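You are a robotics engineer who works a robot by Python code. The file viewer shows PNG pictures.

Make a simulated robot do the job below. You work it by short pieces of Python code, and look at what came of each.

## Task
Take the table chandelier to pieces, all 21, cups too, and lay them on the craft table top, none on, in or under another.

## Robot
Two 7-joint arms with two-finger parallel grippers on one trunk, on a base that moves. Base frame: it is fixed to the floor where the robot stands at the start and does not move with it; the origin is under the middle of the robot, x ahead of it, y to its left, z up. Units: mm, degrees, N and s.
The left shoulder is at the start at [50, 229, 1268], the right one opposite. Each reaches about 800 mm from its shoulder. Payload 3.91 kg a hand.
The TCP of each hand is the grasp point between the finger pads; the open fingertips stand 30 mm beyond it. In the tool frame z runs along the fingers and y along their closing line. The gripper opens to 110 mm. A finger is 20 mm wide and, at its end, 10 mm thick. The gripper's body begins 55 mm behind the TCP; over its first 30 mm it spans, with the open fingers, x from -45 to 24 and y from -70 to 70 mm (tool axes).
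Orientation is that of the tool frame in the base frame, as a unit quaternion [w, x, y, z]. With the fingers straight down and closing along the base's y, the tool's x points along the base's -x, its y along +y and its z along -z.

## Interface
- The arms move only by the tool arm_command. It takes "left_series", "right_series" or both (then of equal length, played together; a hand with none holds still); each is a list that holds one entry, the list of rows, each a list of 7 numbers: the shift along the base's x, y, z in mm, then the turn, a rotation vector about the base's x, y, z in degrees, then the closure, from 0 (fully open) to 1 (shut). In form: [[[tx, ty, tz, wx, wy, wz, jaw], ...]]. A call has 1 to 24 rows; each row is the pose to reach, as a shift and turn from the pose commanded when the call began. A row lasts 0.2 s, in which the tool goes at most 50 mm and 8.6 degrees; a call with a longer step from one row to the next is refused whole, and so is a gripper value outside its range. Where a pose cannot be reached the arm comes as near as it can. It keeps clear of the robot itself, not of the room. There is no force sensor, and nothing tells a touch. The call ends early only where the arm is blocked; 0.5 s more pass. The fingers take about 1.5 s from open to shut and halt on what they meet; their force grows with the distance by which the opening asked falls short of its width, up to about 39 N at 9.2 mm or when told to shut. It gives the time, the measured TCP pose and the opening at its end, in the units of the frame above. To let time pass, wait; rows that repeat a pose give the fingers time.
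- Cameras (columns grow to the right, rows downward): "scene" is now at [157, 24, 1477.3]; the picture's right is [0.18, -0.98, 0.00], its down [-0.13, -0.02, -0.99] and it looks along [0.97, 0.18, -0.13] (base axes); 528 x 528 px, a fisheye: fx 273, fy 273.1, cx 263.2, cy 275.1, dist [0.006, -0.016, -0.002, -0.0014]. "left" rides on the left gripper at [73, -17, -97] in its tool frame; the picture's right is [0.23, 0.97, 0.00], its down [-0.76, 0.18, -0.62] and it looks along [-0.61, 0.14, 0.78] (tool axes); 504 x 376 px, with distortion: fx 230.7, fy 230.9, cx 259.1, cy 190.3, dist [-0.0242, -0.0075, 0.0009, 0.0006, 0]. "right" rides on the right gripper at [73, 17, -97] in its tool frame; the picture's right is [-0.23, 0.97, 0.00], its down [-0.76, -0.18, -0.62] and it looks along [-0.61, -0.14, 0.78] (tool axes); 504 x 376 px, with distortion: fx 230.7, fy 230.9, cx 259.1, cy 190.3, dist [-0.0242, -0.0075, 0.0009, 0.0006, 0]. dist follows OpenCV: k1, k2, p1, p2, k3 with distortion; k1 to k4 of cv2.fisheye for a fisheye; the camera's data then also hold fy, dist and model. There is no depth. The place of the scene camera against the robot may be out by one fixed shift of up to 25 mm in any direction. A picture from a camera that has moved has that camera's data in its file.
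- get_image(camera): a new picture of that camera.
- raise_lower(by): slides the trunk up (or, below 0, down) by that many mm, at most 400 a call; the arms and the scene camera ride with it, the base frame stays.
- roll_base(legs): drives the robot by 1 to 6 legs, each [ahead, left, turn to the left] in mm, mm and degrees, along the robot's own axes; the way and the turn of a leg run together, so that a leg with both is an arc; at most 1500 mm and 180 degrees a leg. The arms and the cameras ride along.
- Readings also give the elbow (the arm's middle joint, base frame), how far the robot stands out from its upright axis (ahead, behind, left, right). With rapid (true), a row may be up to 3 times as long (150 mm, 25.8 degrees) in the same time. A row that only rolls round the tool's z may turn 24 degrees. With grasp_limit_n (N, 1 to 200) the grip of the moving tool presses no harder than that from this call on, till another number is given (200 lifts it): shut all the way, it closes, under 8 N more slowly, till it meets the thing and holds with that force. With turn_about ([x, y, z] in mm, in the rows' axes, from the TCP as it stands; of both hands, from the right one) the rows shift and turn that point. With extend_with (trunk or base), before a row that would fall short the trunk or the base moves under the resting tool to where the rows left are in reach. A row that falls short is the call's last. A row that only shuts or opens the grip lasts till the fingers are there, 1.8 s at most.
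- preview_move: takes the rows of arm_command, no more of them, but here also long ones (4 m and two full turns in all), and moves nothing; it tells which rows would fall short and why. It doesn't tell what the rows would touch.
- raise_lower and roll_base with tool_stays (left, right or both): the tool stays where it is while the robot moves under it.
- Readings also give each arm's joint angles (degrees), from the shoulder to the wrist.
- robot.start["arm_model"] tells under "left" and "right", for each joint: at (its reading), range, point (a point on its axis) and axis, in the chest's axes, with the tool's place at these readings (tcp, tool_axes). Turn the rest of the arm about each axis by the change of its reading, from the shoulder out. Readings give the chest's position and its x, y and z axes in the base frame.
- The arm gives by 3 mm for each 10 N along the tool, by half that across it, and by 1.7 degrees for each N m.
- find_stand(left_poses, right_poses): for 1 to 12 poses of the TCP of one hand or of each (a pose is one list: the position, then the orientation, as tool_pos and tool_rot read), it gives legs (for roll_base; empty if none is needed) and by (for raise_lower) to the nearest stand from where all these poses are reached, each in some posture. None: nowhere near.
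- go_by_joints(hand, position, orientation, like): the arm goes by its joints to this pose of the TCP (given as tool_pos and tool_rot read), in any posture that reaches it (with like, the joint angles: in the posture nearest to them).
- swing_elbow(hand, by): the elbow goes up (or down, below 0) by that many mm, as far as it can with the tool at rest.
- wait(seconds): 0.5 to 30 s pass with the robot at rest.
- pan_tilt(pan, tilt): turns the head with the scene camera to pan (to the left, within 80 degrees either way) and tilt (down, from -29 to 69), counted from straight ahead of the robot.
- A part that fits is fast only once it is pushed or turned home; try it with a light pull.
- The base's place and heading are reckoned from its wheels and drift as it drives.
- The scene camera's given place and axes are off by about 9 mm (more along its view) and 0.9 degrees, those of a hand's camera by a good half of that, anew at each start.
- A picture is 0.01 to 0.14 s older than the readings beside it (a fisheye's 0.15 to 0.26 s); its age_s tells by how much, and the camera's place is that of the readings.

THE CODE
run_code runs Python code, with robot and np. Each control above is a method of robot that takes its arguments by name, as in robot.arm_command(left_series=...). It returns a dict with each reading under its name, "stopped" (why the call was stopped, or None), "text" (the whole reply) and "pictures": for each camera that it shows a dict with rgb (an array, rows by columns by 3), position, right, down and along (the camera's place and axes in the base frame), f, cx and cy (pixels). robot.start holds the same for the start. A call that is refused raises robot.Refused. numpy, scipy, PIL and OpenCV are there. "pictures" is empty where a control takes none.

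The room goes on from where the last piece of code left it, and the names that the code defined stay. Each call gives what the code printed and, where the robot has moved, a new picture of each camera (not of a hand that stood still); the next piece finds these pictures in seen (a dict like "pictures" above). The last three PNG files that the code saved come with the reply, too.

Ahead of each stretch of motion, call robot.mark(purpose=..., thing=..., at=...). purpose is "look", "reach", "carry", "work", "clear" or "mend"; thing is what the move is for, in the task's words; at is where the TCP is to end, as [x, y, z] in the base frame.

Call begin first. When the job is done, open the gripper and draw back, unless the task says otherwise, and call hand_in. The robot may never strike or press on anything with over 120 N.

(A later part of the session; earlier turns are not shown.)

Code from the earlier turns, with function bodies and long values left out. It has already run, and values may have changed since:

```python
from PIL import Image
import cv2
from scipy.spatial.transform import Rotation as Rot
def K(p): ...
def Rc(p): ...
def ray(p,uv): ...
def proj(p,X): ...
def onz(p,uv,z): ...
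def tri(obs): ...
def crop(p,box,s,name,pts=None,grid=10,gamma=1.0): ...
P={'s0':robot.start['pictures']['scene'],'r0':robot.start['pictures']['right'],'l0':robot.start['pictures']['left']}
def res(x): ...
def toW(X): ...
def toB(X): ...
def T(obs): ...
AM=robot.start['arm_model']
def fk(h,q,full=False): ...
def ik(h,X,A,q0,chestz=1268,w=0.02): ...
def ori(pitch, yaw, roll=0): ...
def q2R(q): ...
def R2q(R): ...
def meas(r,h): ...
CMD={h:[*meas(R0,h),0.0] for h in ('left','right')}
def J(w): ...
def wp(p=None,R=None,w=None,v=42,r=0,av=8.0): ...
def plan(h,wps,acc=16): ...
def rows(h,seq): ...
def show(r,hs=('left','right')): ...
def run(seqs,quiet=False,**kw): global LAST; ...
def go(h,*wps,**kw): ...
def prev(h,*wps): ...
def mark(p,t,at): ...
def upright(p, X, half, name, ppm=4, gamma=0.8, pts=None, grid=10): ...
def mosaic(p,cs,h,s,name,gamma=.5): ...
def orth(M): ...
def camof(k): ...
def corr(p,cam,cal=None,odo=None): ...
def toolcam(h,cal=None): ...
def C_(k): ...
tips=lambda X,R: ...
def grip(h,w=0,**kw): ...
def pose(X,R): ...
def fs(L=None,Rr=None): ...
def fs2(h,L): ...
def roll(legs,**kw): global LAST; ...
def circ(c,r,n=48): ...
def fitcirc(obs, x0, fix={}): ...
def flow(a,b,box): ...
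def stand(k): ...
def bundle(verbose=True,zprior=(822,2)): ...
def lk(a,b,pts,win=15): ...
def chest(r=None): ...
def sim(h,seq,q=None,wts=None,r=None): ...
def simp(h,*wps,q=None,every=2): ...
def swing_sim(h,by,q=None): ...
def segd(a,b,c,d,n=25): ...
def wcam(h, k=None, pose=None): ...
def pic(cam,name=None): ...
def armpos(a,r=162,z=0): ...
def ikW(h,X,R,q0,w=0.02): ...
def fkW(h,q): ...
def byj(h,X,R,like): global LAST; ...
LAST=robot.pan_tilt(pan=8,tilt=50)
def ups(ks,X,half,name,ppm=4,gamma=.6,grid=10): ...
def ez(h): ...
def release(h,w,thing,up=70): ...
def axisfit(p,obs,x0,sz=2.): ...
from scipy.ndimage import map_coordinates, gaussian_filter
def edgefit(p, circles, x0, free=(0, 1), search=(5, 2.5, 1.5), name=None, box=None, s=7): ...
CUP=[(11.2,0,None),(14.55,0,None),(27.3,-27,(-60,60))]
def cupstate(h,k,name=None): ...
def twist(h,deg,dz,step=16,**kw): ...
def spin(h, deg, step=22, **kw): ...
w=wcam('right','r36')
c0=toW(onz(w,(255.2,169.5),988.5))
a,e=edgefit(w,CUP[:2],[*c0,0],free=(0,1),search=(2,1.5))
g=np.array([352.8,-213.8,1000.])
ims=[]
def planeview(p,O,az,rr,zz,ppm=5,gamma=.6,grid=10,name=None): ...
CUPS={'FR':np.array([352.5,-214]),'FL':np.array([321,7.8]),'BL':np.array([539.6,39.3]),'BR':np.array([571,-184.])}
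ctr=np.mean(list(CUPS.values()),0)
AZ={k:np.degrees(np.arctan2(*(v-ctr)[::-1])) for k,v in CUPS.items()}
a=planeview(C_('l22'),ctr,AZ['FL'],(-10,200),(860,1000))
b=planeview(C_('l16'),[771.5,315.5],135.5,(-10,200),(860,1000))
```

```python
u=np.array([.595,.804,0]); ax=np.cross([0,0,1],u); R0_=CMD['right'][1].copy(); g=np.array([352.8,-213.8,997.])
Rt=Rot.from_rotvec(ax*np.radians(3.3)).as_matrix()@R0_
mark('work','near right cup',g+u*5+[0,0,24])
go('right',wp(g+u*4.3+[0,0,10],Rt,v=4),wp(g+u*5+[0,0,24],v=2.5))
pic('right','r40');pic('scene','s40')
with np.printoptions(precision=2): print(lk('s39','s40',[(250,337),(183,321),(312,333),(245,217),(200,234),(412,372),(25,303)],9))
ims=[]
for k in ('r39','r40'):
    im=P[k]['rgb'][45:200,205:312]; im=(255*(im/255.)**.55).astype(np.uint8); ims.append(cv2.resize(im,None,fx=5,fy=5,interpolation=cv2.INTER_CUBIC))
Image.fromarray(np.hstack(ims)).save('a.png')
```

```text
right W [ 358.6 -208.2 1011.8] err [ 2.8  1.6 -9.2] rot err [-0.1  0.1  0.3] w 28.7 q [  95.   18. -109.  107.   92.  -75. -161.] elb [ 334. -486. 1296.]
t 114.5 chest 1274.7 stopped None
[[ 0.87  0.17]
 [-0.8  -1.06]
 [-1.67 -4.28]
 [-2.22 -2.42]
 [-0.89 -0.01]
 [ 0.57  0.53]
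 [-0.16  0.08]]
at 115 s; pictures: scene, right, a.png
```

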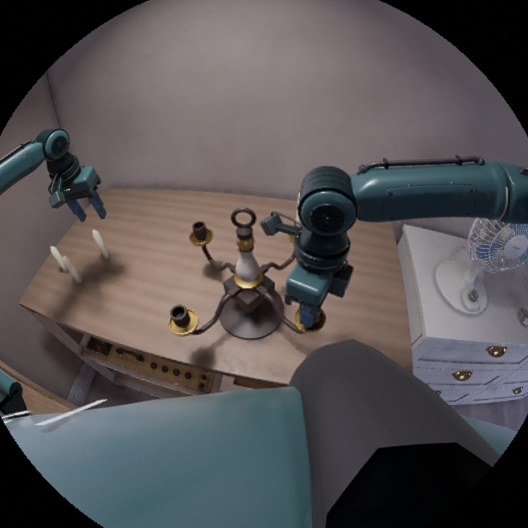

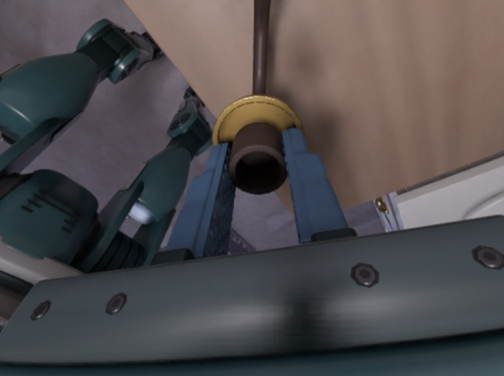

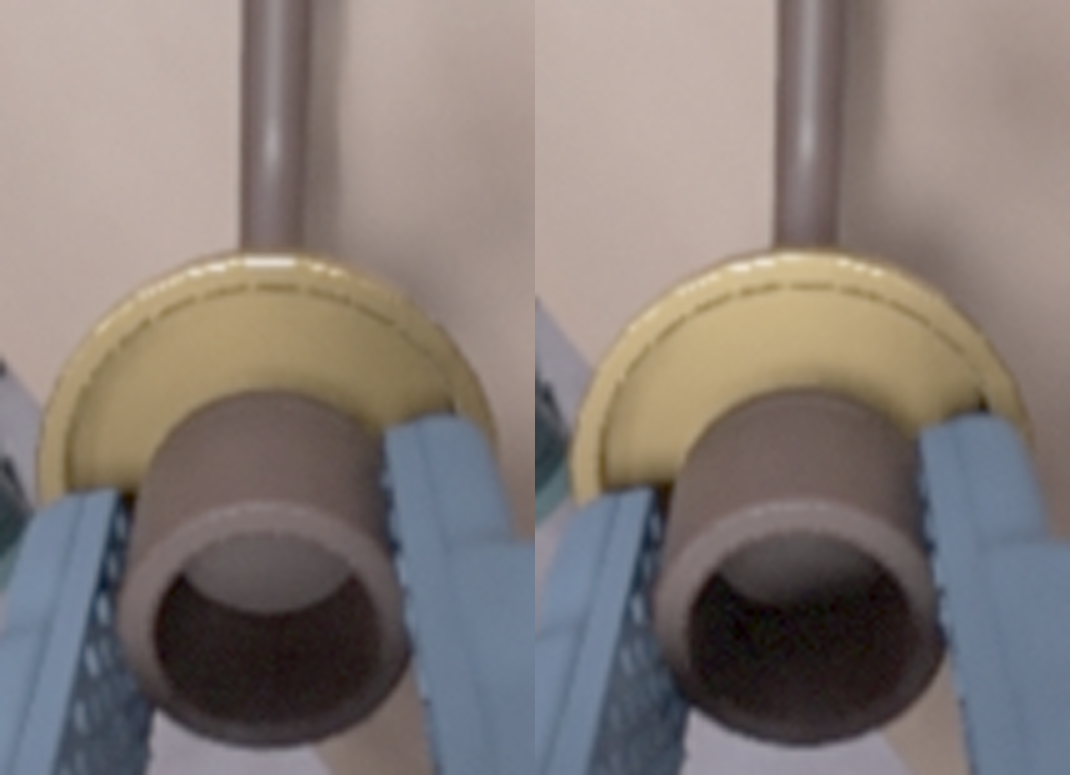

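```python
g=np.array([352.8,-213.8,997.5])
mark('work','near right cup',g)
go('right',wp(g+u*4.3+[0,0,9],v=3),wp(g,R0_,v=4))
pic('right','r41');pic('scene','s41')
with np.printoptions(precision=2): print(lk('s39','s41',[(250,337),(183,321),(312,333),(245,217),(200,234),(412,372),(25,303)],9))
ZT=822.
def boxpts(lo,hi,d=6):
    g=[np.linspace(a,b,max(2,int(np.ceil((b-a)/d))+1)) for a,b in zip(lo,hi)]; G=np.stack(np.meshgrid(*g,indexing='ij'),-1).reshape(-1,3)
    return G[(np.isclose(G,lo)|np.isclose(G,hi)).any(1)]
def handboxes(h,w):
    s=-1 if h=='left' else 1; B={}
    for k,sg in (('f+',1),('f-',-1)):
        o=lambda a,b:sorted([sg*(w/2+a),sg*(w/2+b)])
        y=o(0,10.5);B[k]=([-10,y[0],8],[10,y[1],30]); y=o(0,16);B[k+'m']=([-10,y[0],-40],[10,y[1],8]); y=o(-2,20);B[k+'b']=([-12,y[0],-55],[12,y[1],-40])
    B['body']=([-45,-70,-118],[25,70,-55]); B['flange']=([-42,-42,-160],[42,42,-118]); B['wrist']=([-50,-50,-235],[50,50,-160])
    B['cam']=([58,s*19-24,-135],[106,s*19+24,-82]); B['camarm']=([25,s*14-12,-150],[85,s*14+12,-115]); return B
_HP={}
def handpts(h,w):
    k=(h,int(round(w)))
    if k not in _HP:
        B=handboxes(h,k[1]); ps=[boxpts(*v,d=4 if n[0]=='f' and n!='flange' else 9) for n,v in B.items()]; _HP[k]=(np.vstack(ps),np.concatenate([[n]*len(p) for n,p in zip(B,ps)]))
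    return _HP[k]
def d_cyl(X,c,r,z0,z1):
    a=np.hypot(X[:,0]-c[0],X[:,1]-c[1])-r; b=np.maximum(z0-X[:,2],X[:,2]-z1); return np.minimum(np.maximum(a,b),0)+np.hypot(np.maximum(a,0),np.maximum(b,0))
def d_cap(X,a,b,r):
    a=np.array(a,float);b=np.array(b,float); t=np.clip((X-a)@(b-a)/((b-a)@(b-a)),0,1); return np.linalg.norm(X-a-t[:,None]*(b-a),axis=1)-r
def d_box(X,lo,hi):
    q=np.maximum(np.array(lo)-X,X-np.array(hi)); return np.minimum(q.max(1),0)+np.linalg.norm(np.maximum(q,0),axis=1)
ARM=[(15,929.5),(49,930),(63,929),(96,890.5),(102,888.5),(132,888.5),(155,912),(157.3,946)]
HAVE={'finial','ball','vase','cap','candleBR'}|{a+k for a in('arm','pan','cup') for k in CUPS}
LAID={'c1':((490,523),11,935),'c2':((455,435),11,935),'c3':((560,385),11,935)}
def rad(k,r,z): a=np.radians(AZ[k]); return np.array([ctr[0]+r*np.cos(a),ctr[1]+r*np.sin(a),z])
def obst(X,skip=()):
    D={'table':np.where(X[:,0]>270+(X[:,1]+470)*.05-15,X[:,2]-ZT,999),'foot':d_cyl(X,ctr,80,ZT,835),'rod':d_cyl(X,ctr,6,ZT,1068)}
    Q=Rot.from_euler('z',AZ['BL'],degrees=True).as_matrix(); D['hub']=d_box((X-[*ctr,0])@Q,[-38,-38,890],[38,38,923])
    for n_,r,z0,z1 in(('finial',21,1052,1112),('ball',16,1024,1053),('vase',23,943,1025),('cap',29,935,946)):
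        if n_ in HAVE: D[n_]=d_cyl(X,ctr,r,z0,z1)
    for k in CUPS:
        c=rad(k,157.3,0)
        if 'arm'+k in HAVE: D['arm'+k]=np.min([d_cap(X,rad(k,*a),rad(k,*b),8 if i==0 else 5) for i,(a,b) in enumerate(zip(ARM,ARM[1:]))]+[d_cyl(X,c,5,940,970)],0)
        for n_,r,z0,z1 in(('pan',27.5,946,959),('cup',14.6,950,988),('candle',11,988,1083)):
            if n_+k in HAVE: D[n_+k]=d_cyl(X,c,r,z0,z1)
    for n_,(c,r,z1) in LAID.items(): D[n_]=d_cyl(X,c,r,ZT,z1)
    return {k:v for k,v in D.items() if k not in skip}
def check(h,seq,skip=(),q=None,other=None,top=5,w=None,lim=45):
    o=sim(h,seq,q); best={}; oh='right' if h=='left' else 'left'; oX,oR,oj=other or CMD[oh]; ow=LAST[oh+'_width'] if other is None else 110*(1-oj)
    opts=fkW(oh,LAST[oh+'_joint angles'])[2]
    for i,((X,R,j),(qq,pts,e)) in enumerate(zip(seq,o)):
        hp,nm=handpts(h,w if w is not None else 110*(1-j)); Xs=X+hp@R.T
        fa=np.vstack([np.linspace(pts[3],pts[5],12),np.linspace(pts[1],pts[3],10)]); fr=np.r_[np.linspace(62,45,12),np.full(10,62)]
        Xa=np.vstack([Xs,fa]); ra=np.r_[np.zeros(len(Xs)),fr]; na=np.r_[nm,['forearm']*12,['upper']*10]
        D=obst(Xa,skip); L=(Xa-oX)@oR
        D['otherhand']=np.min([d_box(L,*v) for v in handboxes(oh,ow).values()],0)
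        if other is None: D['otherarm']=d_cap(Xa,opts[3],opts[5],55)
        D['screen']=np.hypot(np.maximum(Xa[:,0]-100,0),np.maximum(470-Xa[:,1],0))
        for k,v in D.items():
            v=v-ra; m=v.argmin()
            if k not in best or v[m]<best[k][0]: best[k]=(round(float(v[m]),1),str(na[m]),i)
    Q=np.array([a[0] for a in o]); lo,hi=np.array(AM[h]['range']).T
    print(h,len(seq),'rows; ik err',round(max(a[2] for a in o),1),'limit margin',np.minimum(Q-lo,hi-Q).min(0).round(),'end q',Q[-1].round(),'elb',o[-1][1][3].round(),'wr',o[-1][1][5].round())
    print('   ',[(k,*v) for k,v in sorted(best.items(),key=lambda kv:kv[1][0])[:top] if v[0]<lim]); return Q[-1]
def holdpose(k,pitch,yaw,r=117,roll=0):
    R=ori(pitch,yaw,roll); up=-R[:,0] if roll==0 else R[:,0]
    return rad(k,r,888.5)+up*(5+9.7)-R[:,2]*21,R
for pit,yw in((70,-28),(65,-20)):
    X,R=holdpose('FR',pit,yw); print(X)
    seq=plan('left',[wp([400,60,1090],ori(25,0),w=20,r=70),wp([335,-95,1040],ori(50,-15),w=0,r=50),wp(X-R[:,2]*40+[0,0,18],R,r=20),wp(X+[0,0,6],v=15)])
    check('left',seq,top=8)
```

```text
right W [ 352.2 -215.2  998.7] err [-0.6 -1.4  1.2] rot err [-0.2 -0.  -0.3] w 28.3 q [  95.   20. -111.  110.   87.  -71. -158.] elb [ 331. -495. 1292.]
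t 116.4 chest 1274.4 stopped None
[[ 0.29  0.04]
 [ 0.76  0.16]
 [ 0.56  0.11]
 [ 0.53 -0.37]
 [ 0.02 -0.  ]
 [ 0.25  0.16]
 [ 0.23 -0.04]]
[ 363.4 -174.8  909.5]
left 18 rows; ik err 2.2 limit margin [76. 47. 22.  0. 77. 28. 61.] end q [  60.   24. -124.  113.  -33.  -74.  111.] elb [ 279.  164. 1121.] wr [206. -91. 980.]
    [('otherhand', -0.4, 'body', 11), ('armFR', 4.9, 'f+', 17), ('panFR', 8.0, 'f-', 14), ('cupFR', 20.9, 'f-', 14), ('cupFL', 34.9, 'forearm', 17), ('panFL', 37.5, 'body', 13), ('hub', 44.2, 'body', 17), ('table', 44.5, 'cam', 17)]
[ 364.3 -177.4  910.7]
left 18 rows; ik err 2.0 limit margin [76. 43. 25.  0. 77. 25. 62.] end q [  61.   20. -122.  114.  -22.  -82.  110.] elb [ 287.  143. 1120.] wr [ 203. -118.  997.]
    [('otherhand', -4.5, 'body', 11), ('panFR', 3.5, 'f-m', 15), ('armFR', 3.8, 'f+', 17), ('cupFR', 15.0, 'f-m', 15), ('cupFL', 39.7, 'forearm', 17)]
at 116 s; pictures: scene, right
```

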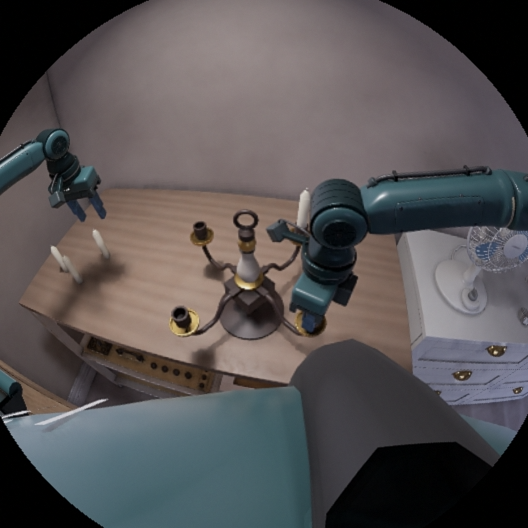

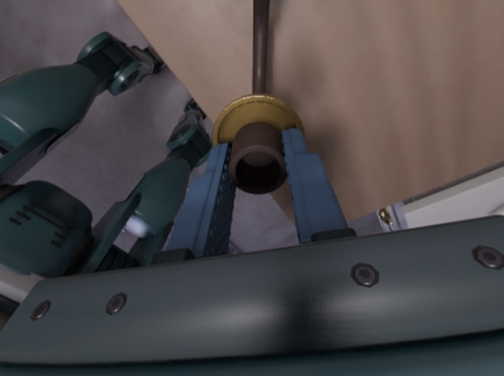

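```python
sv=list(CMD['right']); CMD['right'][2]=J(44)
for pit,yw in((70,110),(70,122)):
    X,R=holdpose('FR',pit,yw); print(X)
    seq=plan('right',[wp([353,-216,1045],v=25,r=20),wp([395,-290,1030],ori(30,185),w=20,r=50),wp(X-R[:,2]*55+[0,0,16],R,w=0)])
    q=check('right',seq,top=8)
    s2=[[X-R[:,2]*55*(1-s)+[0,0,16-10*s],R,1.] for s in np.linspace(0,1,6)]
    q=check('right',s2,q=q,top=8)
    X2,R2=holdpose('BR',70,yw-45)
    check('right',[[X2+[0,0,6],R2,1.]],q=q,top=8)
    sl=plan('left',[wp([380,0,1120],ori(0,-15),r=100),wp([352,-200,1075],ori(0,-30),w=46,r=20),wp([352.5,-214,997])])
    check('left',sl,other=[X,R,1.],top=8)
CMD['right']=sv
```

```text
[ 381.4 -195.6  909.5]
right 22 rows; ik err 0.2 limit margin [71. 44. 36. 32.  7. 26. 12.] end q [  64.   38. -100.   77.  157.  -59. -113.] elb [ 262. -581. 1160.] wr [ 460. -412. 1009.]
    [('panFR', -2.4, 'f+', 19), ('cupFR', 6.9, 'f-', 0), ('armFR', 20.1, 'f+', 20), ('finial', 25.7, 'cam', 0)]
right 6 rows; ik err 0.1 limit margin [106.  55.  47.  67.   7.  56.  59.] end q [  61.   32. -100.   76.  156.  -53. -113.] elb [ 269. -553. 1137.] wr [ 442. -363.  981.]
    [('panFR', 1.4, 'f+', 0), ('armFR', 2.4, 'f+m', 5), ('cupFR', 12.7, 'f+m', 2), ('table', 21.9, 'cam', 5)]
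right 1 rows; ik err 0.0 limit margin [116.  50.  58.  69.   0. 100.  65.] end q [  54.   27.  -89.   71.  164.  -15. -107.] elb [ 266. -527. 1109.] wr [ 457. -334.  980.]
    [('armBR', 4.5, 'f+', 0), ('panBR', 14.5, 'f-m', 0), ('table', 21.9, 'cam', 0), ('cupBR', 24.4, 'f-m', 0), ('candleBR', 33.4, 'body', 0)]
left 16 rows; ik err 0.1 limit margin [ 71.  32.  45.  28.  68.  27. 110.] end q [  87.    9. -102.   99.   84.  -78.   62.] elb [ 342.   79. 1252.] wr [ 352. -214. 1187.]
    [('otherhand', -0.0, 'f-', 15), ('cupFR', 5.7, 'f-', 14), ('panFR', 8.0, 'f+', 15), ('armFR', 17.9, 'f-', 15), ('finial', 30.7, 'body', 11)]
[ 384.2 -194.2  909.5]
right 21 rows; ik err 0.2 limit margin [71. 44. 36. 32.  9. 26. 12.] end q [  66.   28. -101.   62.  155.  -75. -116.] elb [ 289. -536. 1157.] wr [ 506. -389. 1009.]
    [('panFR', 4.0, 'f+', 18), ('cupFR', 6.9, 'f-', 0), ('armFR', 21.8, 'f-', 0), ('finial', 25.7, 'cam', 0)]
right 6 rows; ik err 0.1 limit margin [104.  48.  45.  60.   9.  40.  56.] end q [  63.   25. -102.   64.  154.  -68. -116.] elb [ 288. -517. 1138.] wr [ 479. -346.  981.]
    [('armFR', 3.7, 'f+m', 5), ('panFR', 6.6, 'f+', 0), ('cupFR', 18.2, 'f+m', 2), ('table', 21.9, 'cam', 5)]
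right 1 rows; ik err 0.1 limit margin [112.  46.  55.  57.   0.  81.  64.] end q [  58.   23.  -92.   59.  164.  -34. -108.] elb [ 282. -507. 1120.] wr [ 495. -347.  980.]
    [('armBR', 3.1, 'f-m', 0), ('panBR', 9.8, 'f-b', 0), ('cupBR', 19.7, 'body', 0), ('table', 21.9, 'cam', 0), ('candleBR', 25.9, 'body', 0)]
left 16 rows; ik err 0.1 limit margin [ 71.  32.  45.  28.  68.  27. 110.] end q [  87.    9. -102.   99.   84.  -78.   62.] elb [ 342.   79. 1252.] wr [ 352. -214. 1187.]
    [('cupFR', 5.7, 'f-', 14), ('panFR', 8.0, 'f+', 15), ('otherhand', 11.7, 'f-', 15), ('armFR', 17.9, 'f-', 15), ('finial', 30.7, 'body', 11)]
at 116 s; pictures: none, as the robot has not moved
```

```python
release('right',44,'near right cup')
X,R=holdpose('FR',69,125,r=114); XH,RH=X,R
seq=plan('right',[wp([353,-216,1045],v=25,r=20),wp([420,-295,1015],ori(32,180),w=15,r=50),wp(X-R[:,2]*60+[0,0,5],R,w=0)])
check('right',seq,top=8)
print(robot.preview_move(right_series=rows('right',seq[:24]))['text'])
```

```text
right 21 rows; ik err 0.2 limit margin [71. 43. 36. 32. 10. 25. 12.] end q [  66.   25. -101.   56.  154.  -80. -118.] elb [ 295. -515. 1153.] wr [ 520. -382. 1004.]
    [('cupFR', 6.9, 'f-', 0), ('panFR', 13.1, 'f+', 18), ('armFR', 21.5, 'f-', 0), ('finial', 25.7, 'cam', 0), ('candleBR', 41.1, 'cam', 8), ('table', 44.7, 'cam', 20)]
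every row is in reach
at 117 s; pictures: scene, right
```

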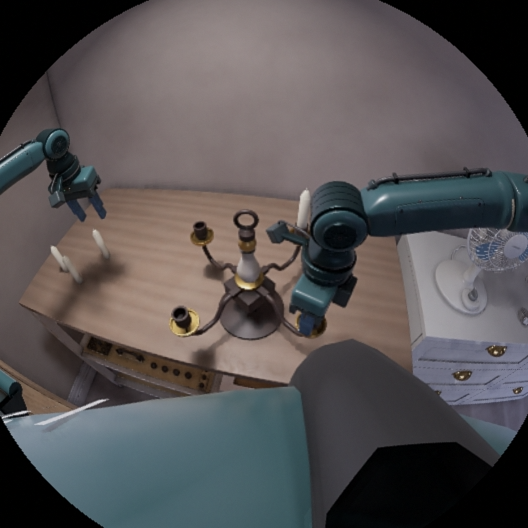

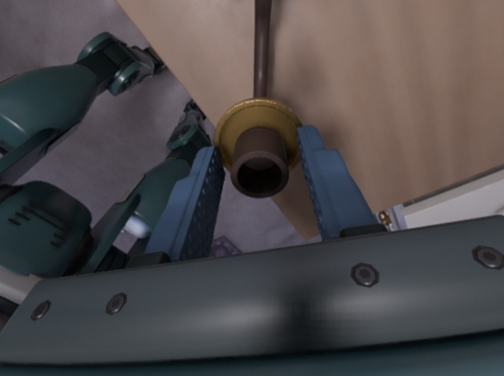

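```python
seq=plan('right',[wp([353,-216,1045],v=25,r=20),wp([425,-300,1015],ori(32,180),w=15,r=50),wp(X-R[:,2]*60+[0,0,5],R,w=0)])
mark('reach','near right arm, to hold it down',seq[-1][0])
run({'right':seq})
pic('right','r42');pic('scene','s42')
w=wcam('right','r42')
Image.fromarray(planeview(w,ctr,AZ['FR'],(20,210),(860,1010),ppm=6)).save('a.png')
```

```text
right W [ 419.  -239.   936.7] err [ 0.5 -2.1  0.4] rot err [ 0.1 -0.2  0.3] w 0.0 q [  60.   25.  -87.   56.  142.  -83. -112.] elb [ 285. -517. 1128.]
t 122.0 chest 1273.8 stopped None
at 122 s; pictures: scene, right, a.png
```

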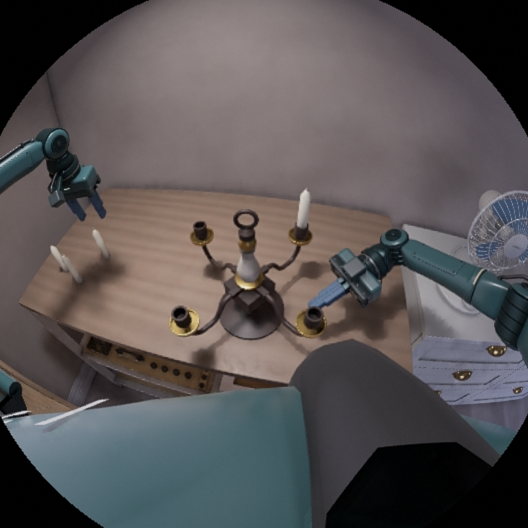

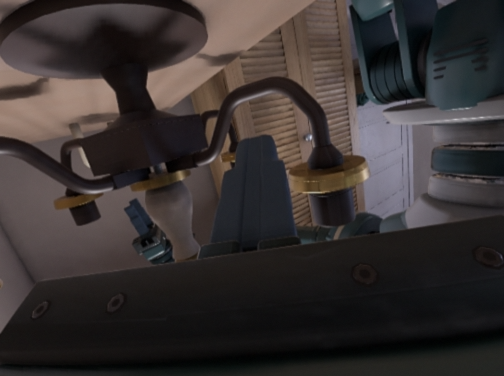

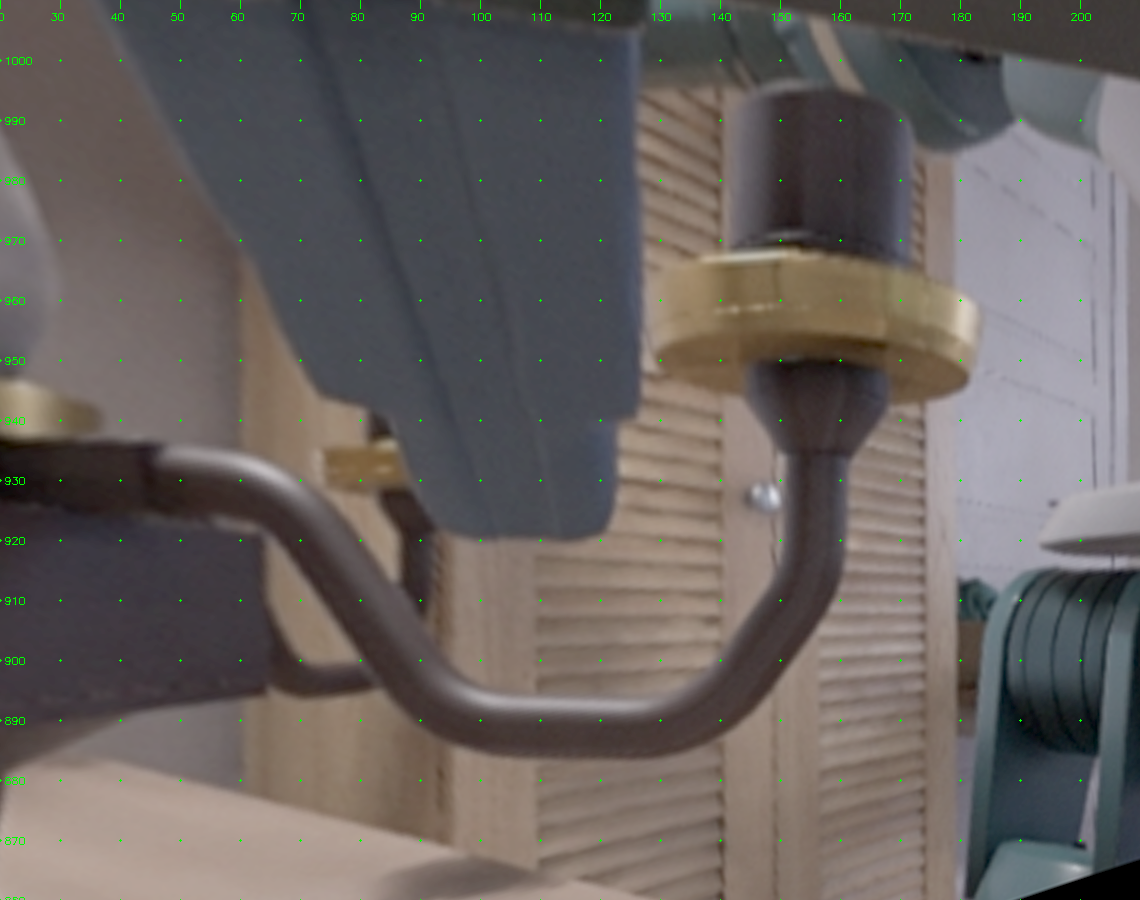

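```python
sr=plan('right',[wp(XH-RH[:,2]*20+[0,0,4],v=20,r=8),wp(XH+[0,0,4],v=10,r=3),wp(XH+[0,0,-3],v=4)])
sl=plan('left',[wp([375,20,1125],ori(0,-15),r=100),wp([352,-200,1085],ori(0,-30),w=46,r=12),wp([352.5,-214,1055],v=20)])
check('right',sr);check('left',sl,other=[XH,RH,1.])
mark('reach','near right arm and its cup',[352.5,-214,1055])
run({'right':sr,'left':sl})
pic('right','r43');pic('left','l43');pic('scene','s43')
Image.fromarray(planeview(wcam('right','r43'),ctr,AZ['FR'],(60,200),(870,990),ppm=6)).save('a.png')
def findcup(h,k,c,z=988.3,name='b.png'):
    w=wcam(h,k); best=None
    for d in [(0,0),(2.5,0),(-2.5,0),(0,2.5),(0,-2.5)]:
        a,e=edgefit(w,CUP[:2],[c[0]+d[0],c[1]+d[1],z,0],free=(0,1),search=(3,2,1.5))
        if best is None or e<best[1]: best=(a,e)
    a,e=edgefit(w,CUP[:2],best[0],free=(0,1),search=(1.5,),name=name); print('cup',a[:3],round(e,2)); return a[:3]
cc=findcup('left','l43',CUPS['FR'])
```

```text
right 7 rows; ik err 0.2 limit margin [111.  45.  59.  55.  22.  34.  60.] end q [  56.   22.  -88.   60.  141.  -75. -112.] elb [ 277. -503. 1109.] wr [ 488. -336.  975.]
    [('armFR', -4.2, 'f-', 6), ('panFR', 11.6, 'body', 6), ('table', 15.2, 'cam', 6), ('cupFR', 21.3, 'body', 5)]
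left 16 rows; ik err 0.2 limit margin [ 71.  32.  49.  26.  68.  26. 110.] end q [ 92.   9. -98. 101.  91. -83.  62.] elb [ 342.   84. 1284.] wr [ 352. -214. 1245.]
    [('cupFR', 37.9, 'f-', 15), ('finial', 40.2, 'body', 12)]
right W [ 386.5 -190.5  913.3] err [0.1 0.6 6.6] rot err [ 0.6 -0.2  0.4] w 0.0 q [  56.   22.  -88.   60.  141.  -75. -112.] elb [ 281. -504. 1112.]
left W [ 353.7 -213.7 1055. ] err [1.2 0.3 0. ] rot err [-0.1  0.   0.3] w 45.9 q [ 92.  10. -98. 101.  91. -82.  62.] elb [ 343.   84. 1284.]
t 126.1 chest 1272.3 stopped None
cup [ 350.1 -215.8  988.3] 0.31
at 126 s; pictures: scene, right, left, a.png, b.png
```

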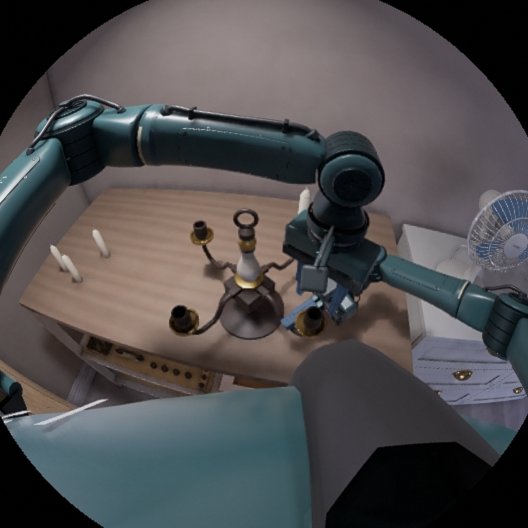

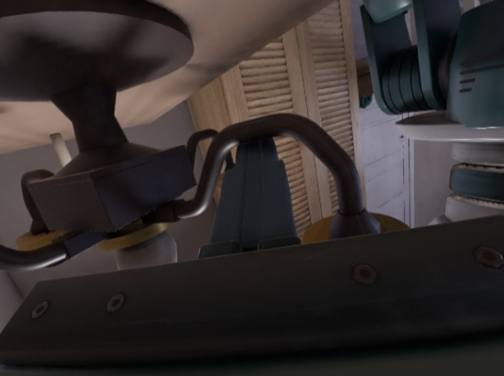

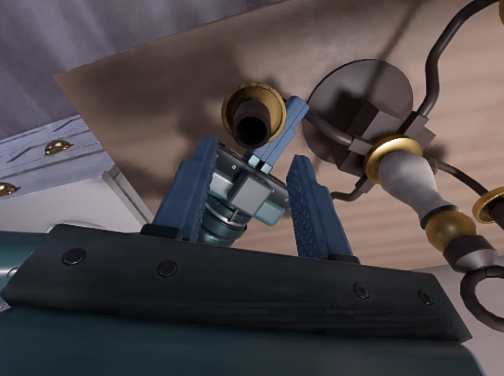

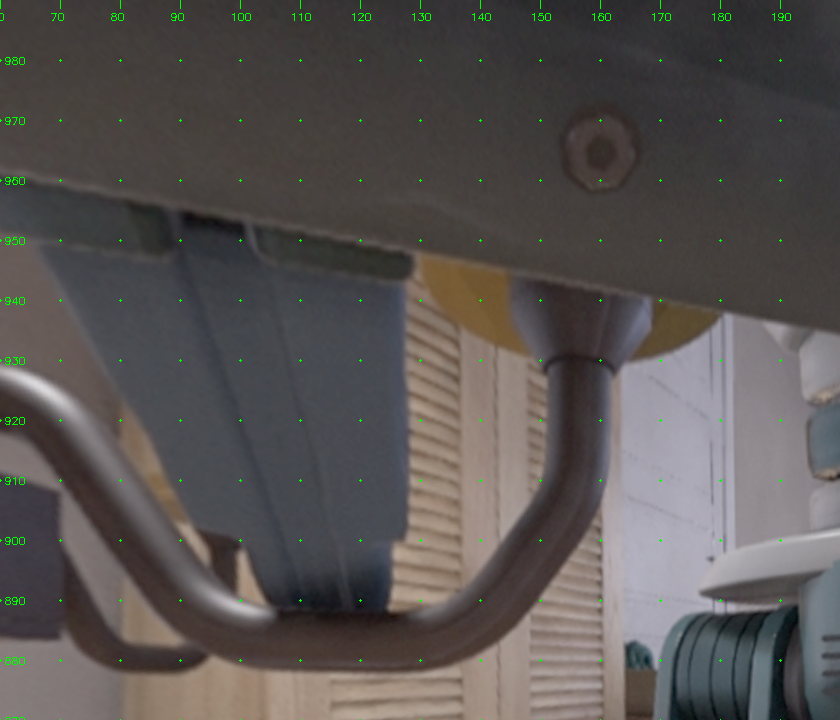

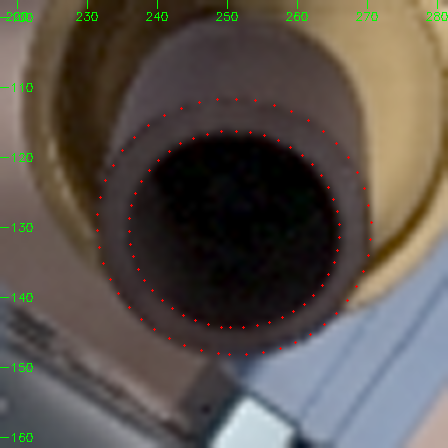

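```python
g=np.array([350.5,-215.5,997.])
mark('reach','near right cup',g)
go('left',wp(g+[0,0,35],v=22,r=10),wp(g,w=42,v=18))
grip('left',0,grasp_limit_n=200)
pic('left','l44')
mark('work','near right cup',g+[0,0,18])
n=8; sl=[[g+np.r_[u[:2]*1.5,18]*(i+1)/n,CMD['left'][1],1.] for i in range(n)]; sr=[[XH+[0,0,-3-7*(i+1)/n],RH,1.] for i in range(n)]
run({'left':sl,'right':sr})
pic('left','l45');pic('right','r45');pic('scene','s45')
def side(ks,box,s,name,gamma=.55):
    x0,y0,x1,y1=box; Image.fromarray(np.hstack([cv2.resize((255*(P[k]['rgb'][y0:y1,x0:x1]/255.)**gamma).astype(np.uint8),None,fx=s,fy=s,interpolation=cv2.INTER_CUBIC) for k in ks])).save(name)
side(['l44','l45'],(195,70,315,210),5,'a.png')
```

```text
left W [ 351.4 -214.9  997.9] err [0.9 0.6 0.9] rot err [0.  0.  0.3] w 43.8 q [  87.    8. -102.  100.   85.  -78.   62.] elb [ 346.   75. 1249.]
t 127.4 chest 1272.3 stopped None
left W [ 351.5 -214.7  998.2] err [1.  0.8 1.2] rot err [ 0.3 -0.2  0.3] w 29.1 q [  87.    8. -102.  100.   84.  -78.   63.] elb [ 342.   78. 1254.]
t 128.1 chest 1272.3 stopped None
left W [ 349.3 -211.1 1004.7] err [ -2.    3.2 -10.3] rot err [0.6 0.4 0.4] w 28.6 q [  87.    9. -102.  100.   86.  -79.   62.] elb [ 343.   82. 1257.]
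right W [ 386.9 -191.3  912.8] err [ 0.5 -0.2 13.1] rot err [2.  0.4 0.9] w 0.0 q [  56.   22.  -88.   58.  141.  -77. -113.] elb [ 276. -501. 1112.]
t 130.1 chest 1275.4 stopped None
at 130 s; pictures: scene, left, a.png
```

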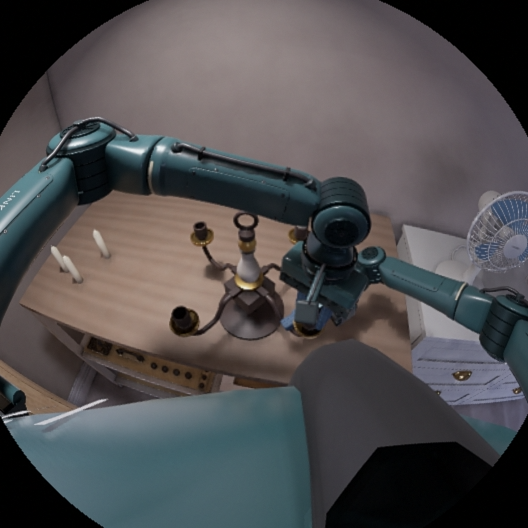

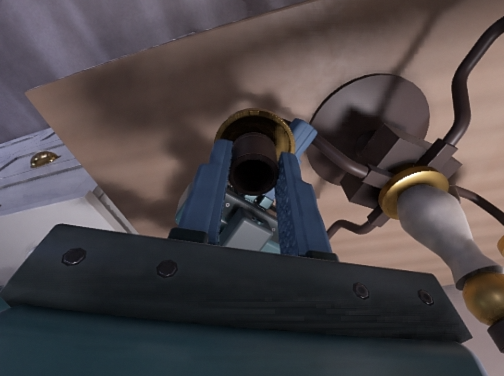

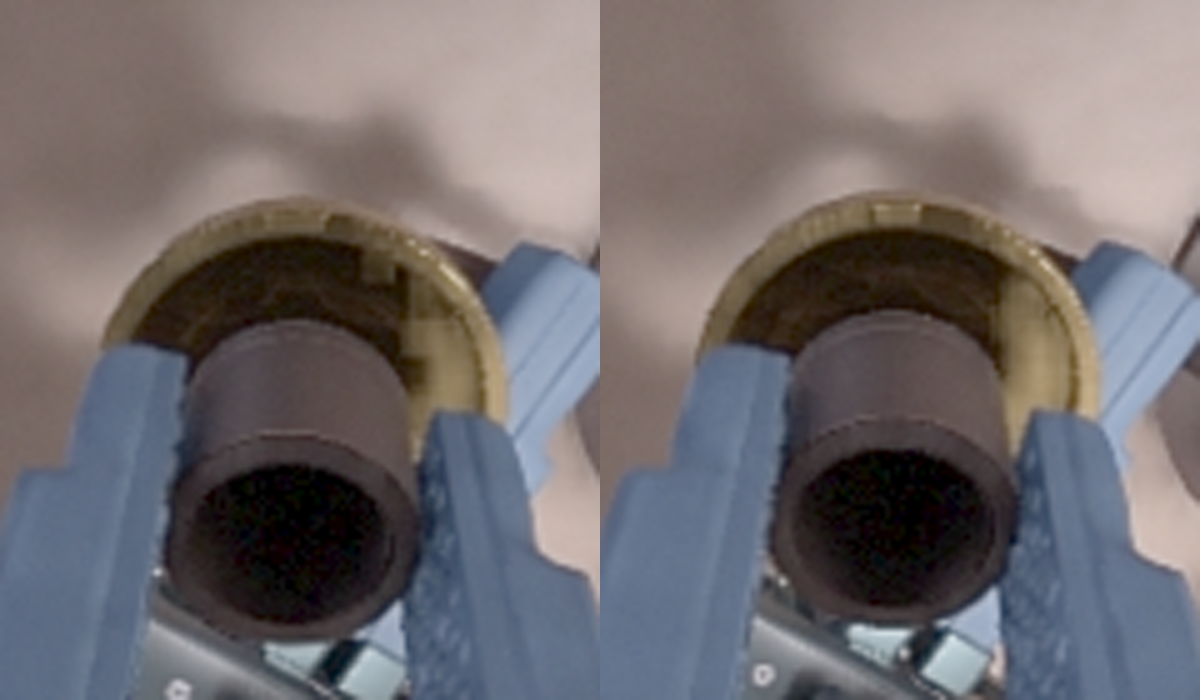

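```python
mark('work','near right cup',[350.5,-214.5,1001])
n=4; p0=CMD['left'][0]; g=np.array([350.3,-214.5,1001.5]); q0=CMD['right'][0]
run({'left':[[p0+(g-p0)*(i+1)/n,CMD['left'][1],1.] for i in range(n)],'right':[[q0+(XH+[0,0,3]-q0)*(i+1)/n,RH,1.] for i in range(n)]})
pic('left','l46')
a=upright(wcam('right','r42'),[*CUPS['FR'],965],(35,35,40),None,ppm=8)
b=upright(wcam('left','l16',pose=P['l16']['tool']),[660.5,201.7,965],(35,35,40),None,ppm=8)
Image.fromarray(np.hstack([a,b])).save('a.png')
crop(P['r42'],(280,135,380,235),10,'b.png',gamma=.55)
```

```text
left W [ 349.7 -214.2 1003.6] err [-0.6  0.3  2.1] rot err [ 0.8 -0.3  0.3] w 28.6 q [  87.    8. -102.  100.   85.  -79.   63.] elb [ 340.   78. 1257.]
right W [ 387.2 -190.5  913.7] err [0.8 0.6 1. ] rot err [ 0.  -0.1  0.2] w 0.0 q [  56.   23.  -88.   61.  140.  -75. -111.] elb [ 280. -504. 1112.]
t 131.4 chest 1275.1 stopped None
at 131 s; pictures: scene, a.png, b.png
```

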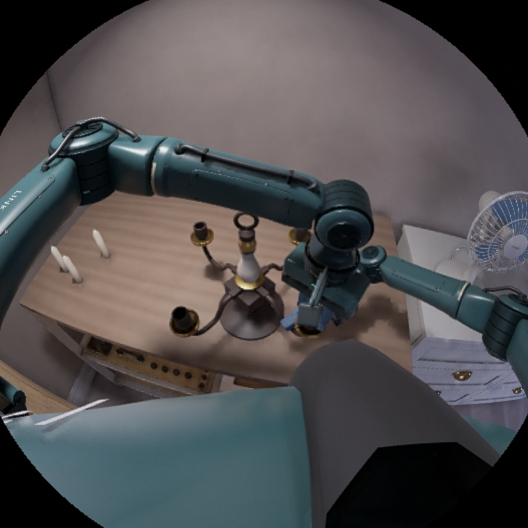

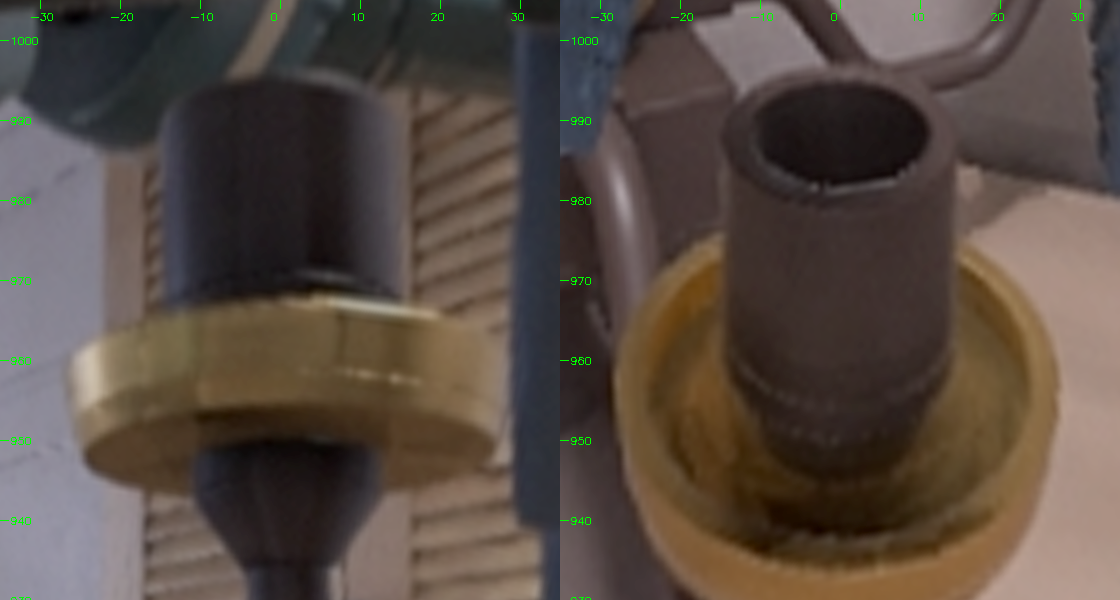

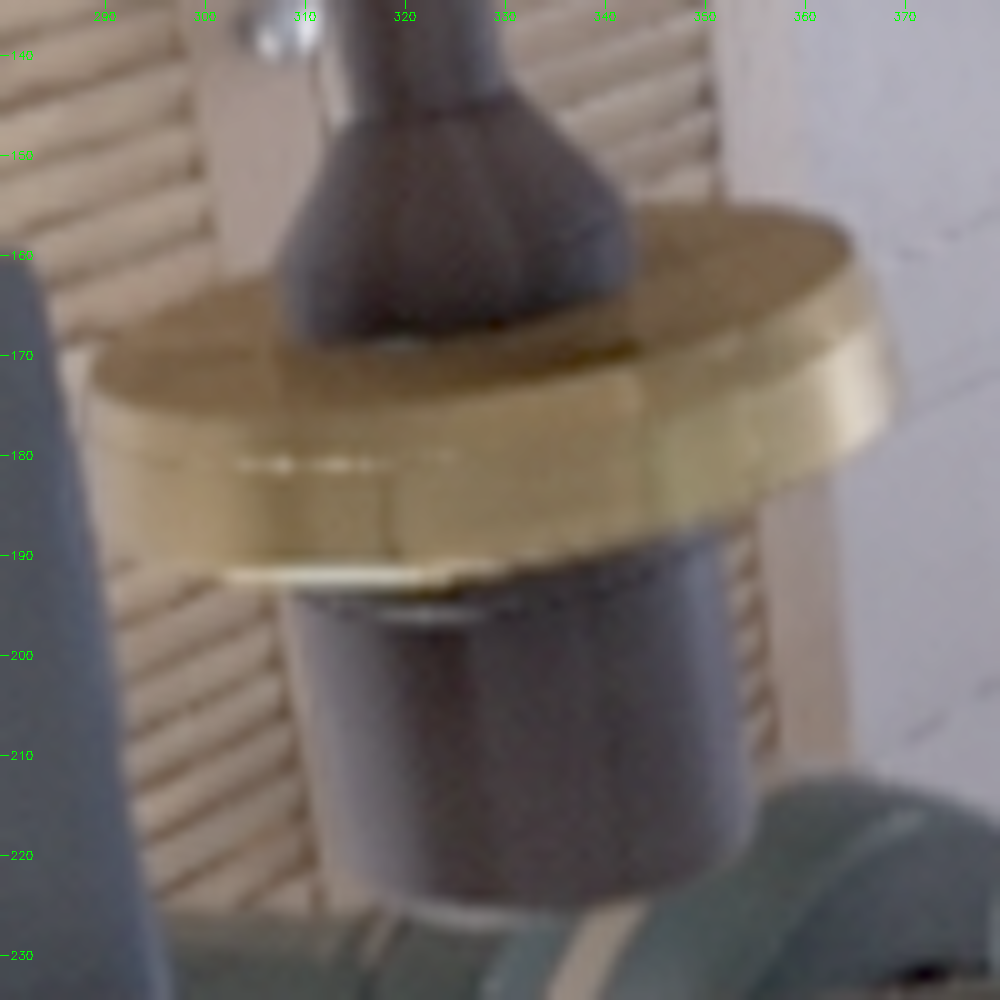

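```python
def prof(p,c,zs,r,half=4):
    # colour down the near generatrix of an upright cylinder
    C=toW(p['position']); a0=np.arctan2(C[1]-c[1],C[0]-c[0]); o=[]
    for a in a0+np.linspace(-half,half,9)/r:
        uv=proj(p,toB(np.c_[np.full(len(zs),c[0]+r*np.cos(a)),np.full(len(zs),c[1]+r*np.sin(a)),zs]))
        o.append(np.stack([map_coordinates(p['rgb'][...,k].astype(float),[uv[:,1],uv[:,0]],order=3) for k in range(3)],1))
    return np.mean(o,0)
import matplotlib; matplotlib.use('Agg'); import matplotlib.pyplot as plt
fig,axs=plt.subplots(4,1,figsize=(12,11)); zs=np.arange(940,996,.1)
for ax_,(p,c,t) in zip(axs,[(wcam('right','r42'),CUPS['FR'],'r42'),(wcam('left','l16',pose=P['l16']['tool']),[660.5,201.7],'l16'),(wcam('left','l28'),[539.6,39.3],'l28'),(C_('l9'),[657,199.5],'l9')]):
    ax_.plot(zs,prof(p,c,zs,14.55).mean(1),'k',label='cup'); ax_.plot(zs,prof(p,c,zs,27.3).mean(1),'y',label='pan'); ax_.set_title(t+str(toW(p['position']).round())); ax_.set_xticks(np.arange(940,997,2)); ax_.grid()
plt.tight_layout(); plt.savefig('a.png')
```

```text
Traceback (most recent call last):
  File "code71", line 9, in <module>
    import matplotlib; matplotlib.use('Agg'); import matplotlib.pyplot as plt
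    ^^^^^^^^^^^^^^^^^
ModuleNotFoundError: No module named 'matplotlib'
at 131 s; pictures: none, as the robot has not moved
```

```python
def unroll(p,c,r,z0=942,z1=994,ppm=16,ang=35):
    C=toW(p['position']); a0=np.arctan2(C[1]-c[1],C[0]-c[0]); A,Z=np.meshgrid(a0+np.radians(np.linspace(-ang,ang,130)),np.arange(z1,z0,-1/ppm))
    uv=proj(p,toB(np.c_[c[0]+r*np.cos(A.ravel()),c[1]+r*np.sin(A.ravel()),Z.ravel()])).reshape(*A.shape,2).astype(np.float32)
    im=cv2.remap(p['rgb'],uv[...,0],uv[...,1],cv2.INTER_CUBIC); im=np.ascontiguousarray((255*(im/255.)**.5).astype(np.uint8))
    for z in range(z0,z1,2):
        y=int((z1-z)*ppm); cv2.line(im,(55,y),(75,y),(0,255,0),1) if z%10==0 else cv2.line(im,(62,y),(68,y),(0,255,0),1)
        if z%4==0: cv2.putText(im,str(z),(2,y+4),0,.35,(0,255,0),1)
    return im
V=[(wcam('right','r42'),CUPS['FR']),(wcam('left','l16',pose=P['l16']['tool']),[660.5,201.7]),(wcam('left','l28'),[539.6,39.3]),(wcam('left','l22',pose=P['l22']['tool']),[350,-215])]
Image.fromarray(np.hstack([unroll(p,c,r) for p,c in V for r in(14.55,27.3)])).save('a.png')
for p,c in V: print(toW(p['position']))
```

```text
[ 464.8 -330.2  907.8]
[ 523.3  157.8 1073.8]
[ 427.8   24.  1087.8]
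[ 229.6 -254.4 1041.3]
at 131 s; pictures: a.png
```

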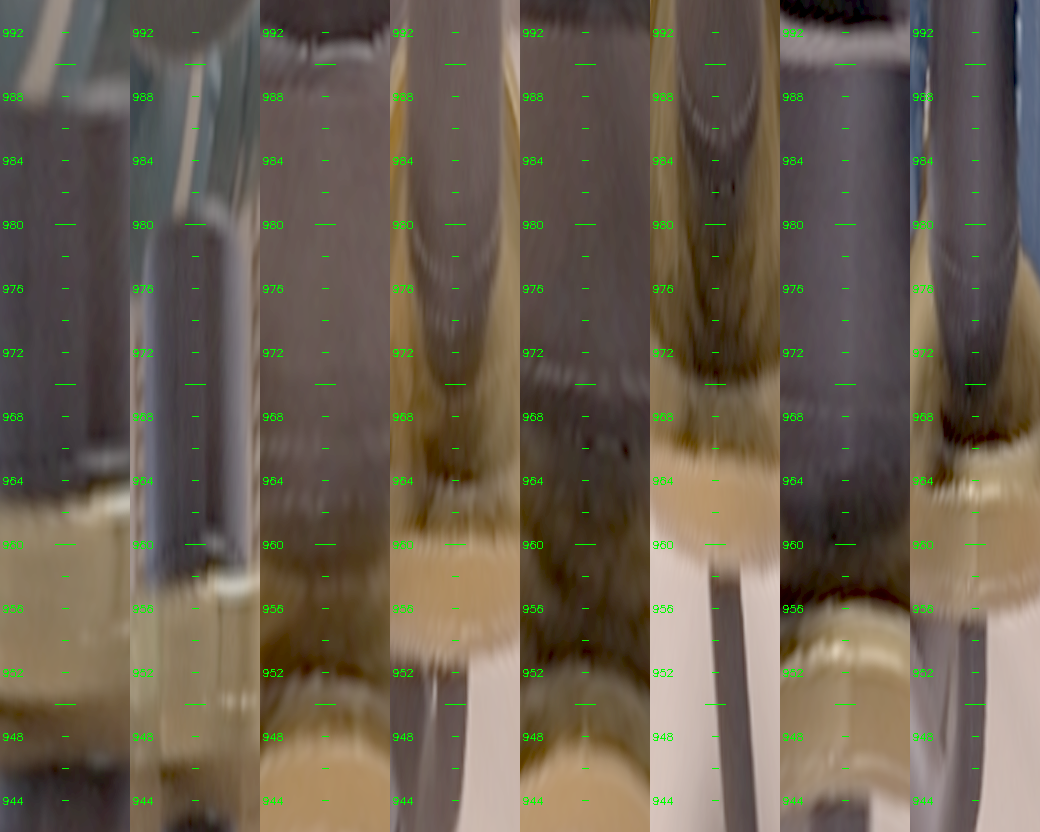

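```python
mark('clear','near right arm',XH-RH[:,2]*60+[0,0,5])
go('right',wp(XH+[0,0,7],v=6,r=3),wp(XH-RH[:,2]*60+[0,0,5],v=22))
pic('right','r47')
mark('work','near right cup',CMD['left'][0])
spin('left',100)
pic('right','r48')
grip('left',42,quiet=True)
spin('left',-324,step=23)
pic('right','r49');pic('left','l49')
cc=findcup('left','l49',[350.3,-215],z=990)
Image.fromarray(np.hstack([unroll(wcam('right',k),CUPS['FR'],r) for k in('r42','r47','r48','r49') for r in(14.55,27.3)])).save('a.png')
```

```text
right W [ 418.7 -237.3  937.6] err [ 0.2 -0.3  1.3] rot err [-0.1 -0.3  0. ] w 0.0 q [  59.   25.  -85.   56.  140.  -84. -112.] elb [ 281. -519. 1125.]
t 132.6 chest 1275.2 stopped None
left W [ 350.5 -215.1 1003.7] err [ 0.2 -0.6  2.2] rot err [-0.4 -0.4  0.5] w 28.6 q [  85.    9. -100.  100.   83.  -80.  163.] elb [ 341.   82. 1243.]
t 134.1 chest 1274.2 stopped None
left W [ 349.1 -214.9 1002.5] err [-1.2 -0.4  1. ] rot err [-0.  -0.4  0.1] w 42.2 q [  91.    8. -106.  100.   88.  -74. -161.] elb [ 343.   75. 1274.]
t 138.2 chest 1273.8 stopped None
cup [ 352.3 -215.   990. ] 0.26
at 138 s; pictures: scene, right, left, b.png, a.png
```

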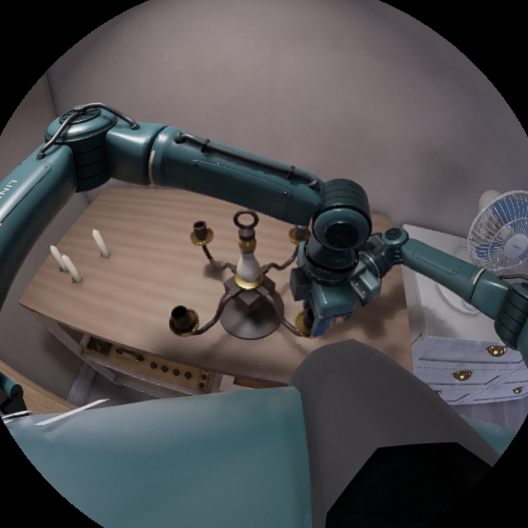

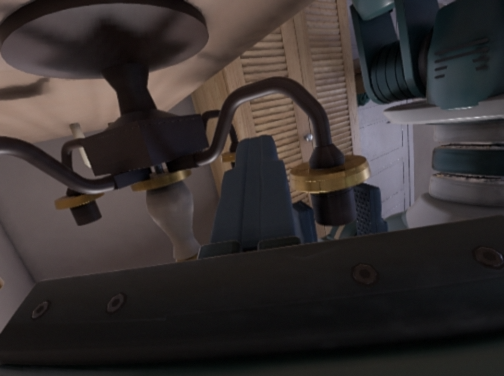

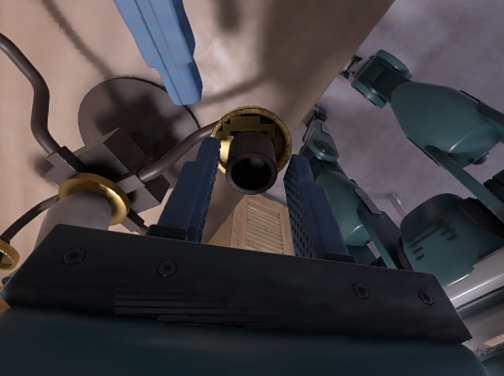

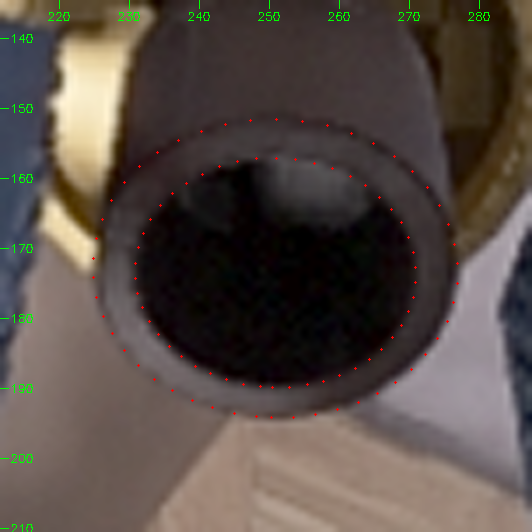

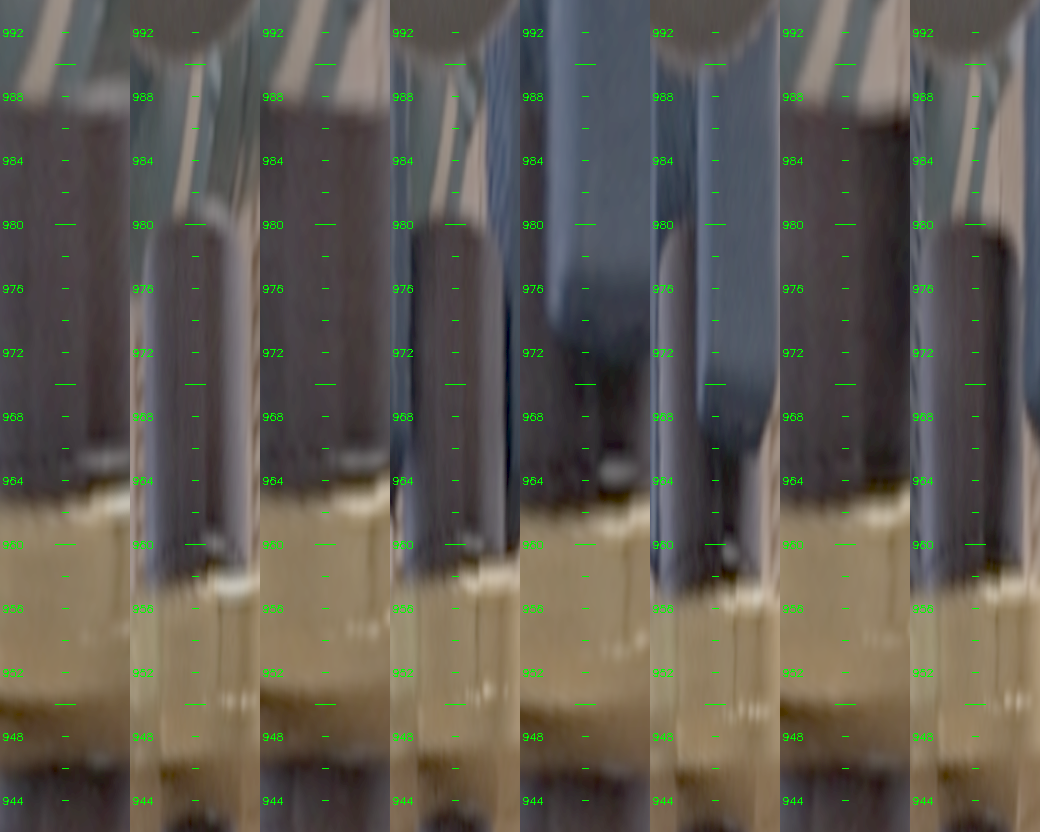

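```python
g=np.array([351.5,-215,998.]); Rl=CMD['left'][1]
mark('work','near right cup',g)
run({'left':[[g,Rl,J(38)],[g,Rl,1.0]]})
pic('left','l50');pic('right','r50')
spin('left',324,step=23)
pic('left','l51');pic('right','r51')
Image.fromarray(np.hstack([unroll(wcam('right',k),CUPS['FR'],r) for k in('r42','r49','r50','r51') for r in(14.55,27.3)])).save('a.png')
side(['r50','r51'],(280,135,390,240),6,'b.png')
```

```text
left W [ 351.4 -215.8  999.9] err [-0.1 -0.8  1.9] rot err [-0.  -0.4  0.3] w 28.6 q [  91.    7. -106.  100.   88.  -74. -161.] elb [ 345.   73. 1272.]
t 138.8 chest 1273.7 stopped None
left W [ 352.1 -215.6 1000.3] err [ 0.6 -0.6  2.3] rot err [-0.2 -0.3  0.3] w 28.2 q [ 84.   9. -99. 100.  82. -81. 162.] elb [ 341.   84. 1237.]
t 142.4 chest 1270.3 stopped None
at 142 s; pictures: scene, left, a.png, b.png
```

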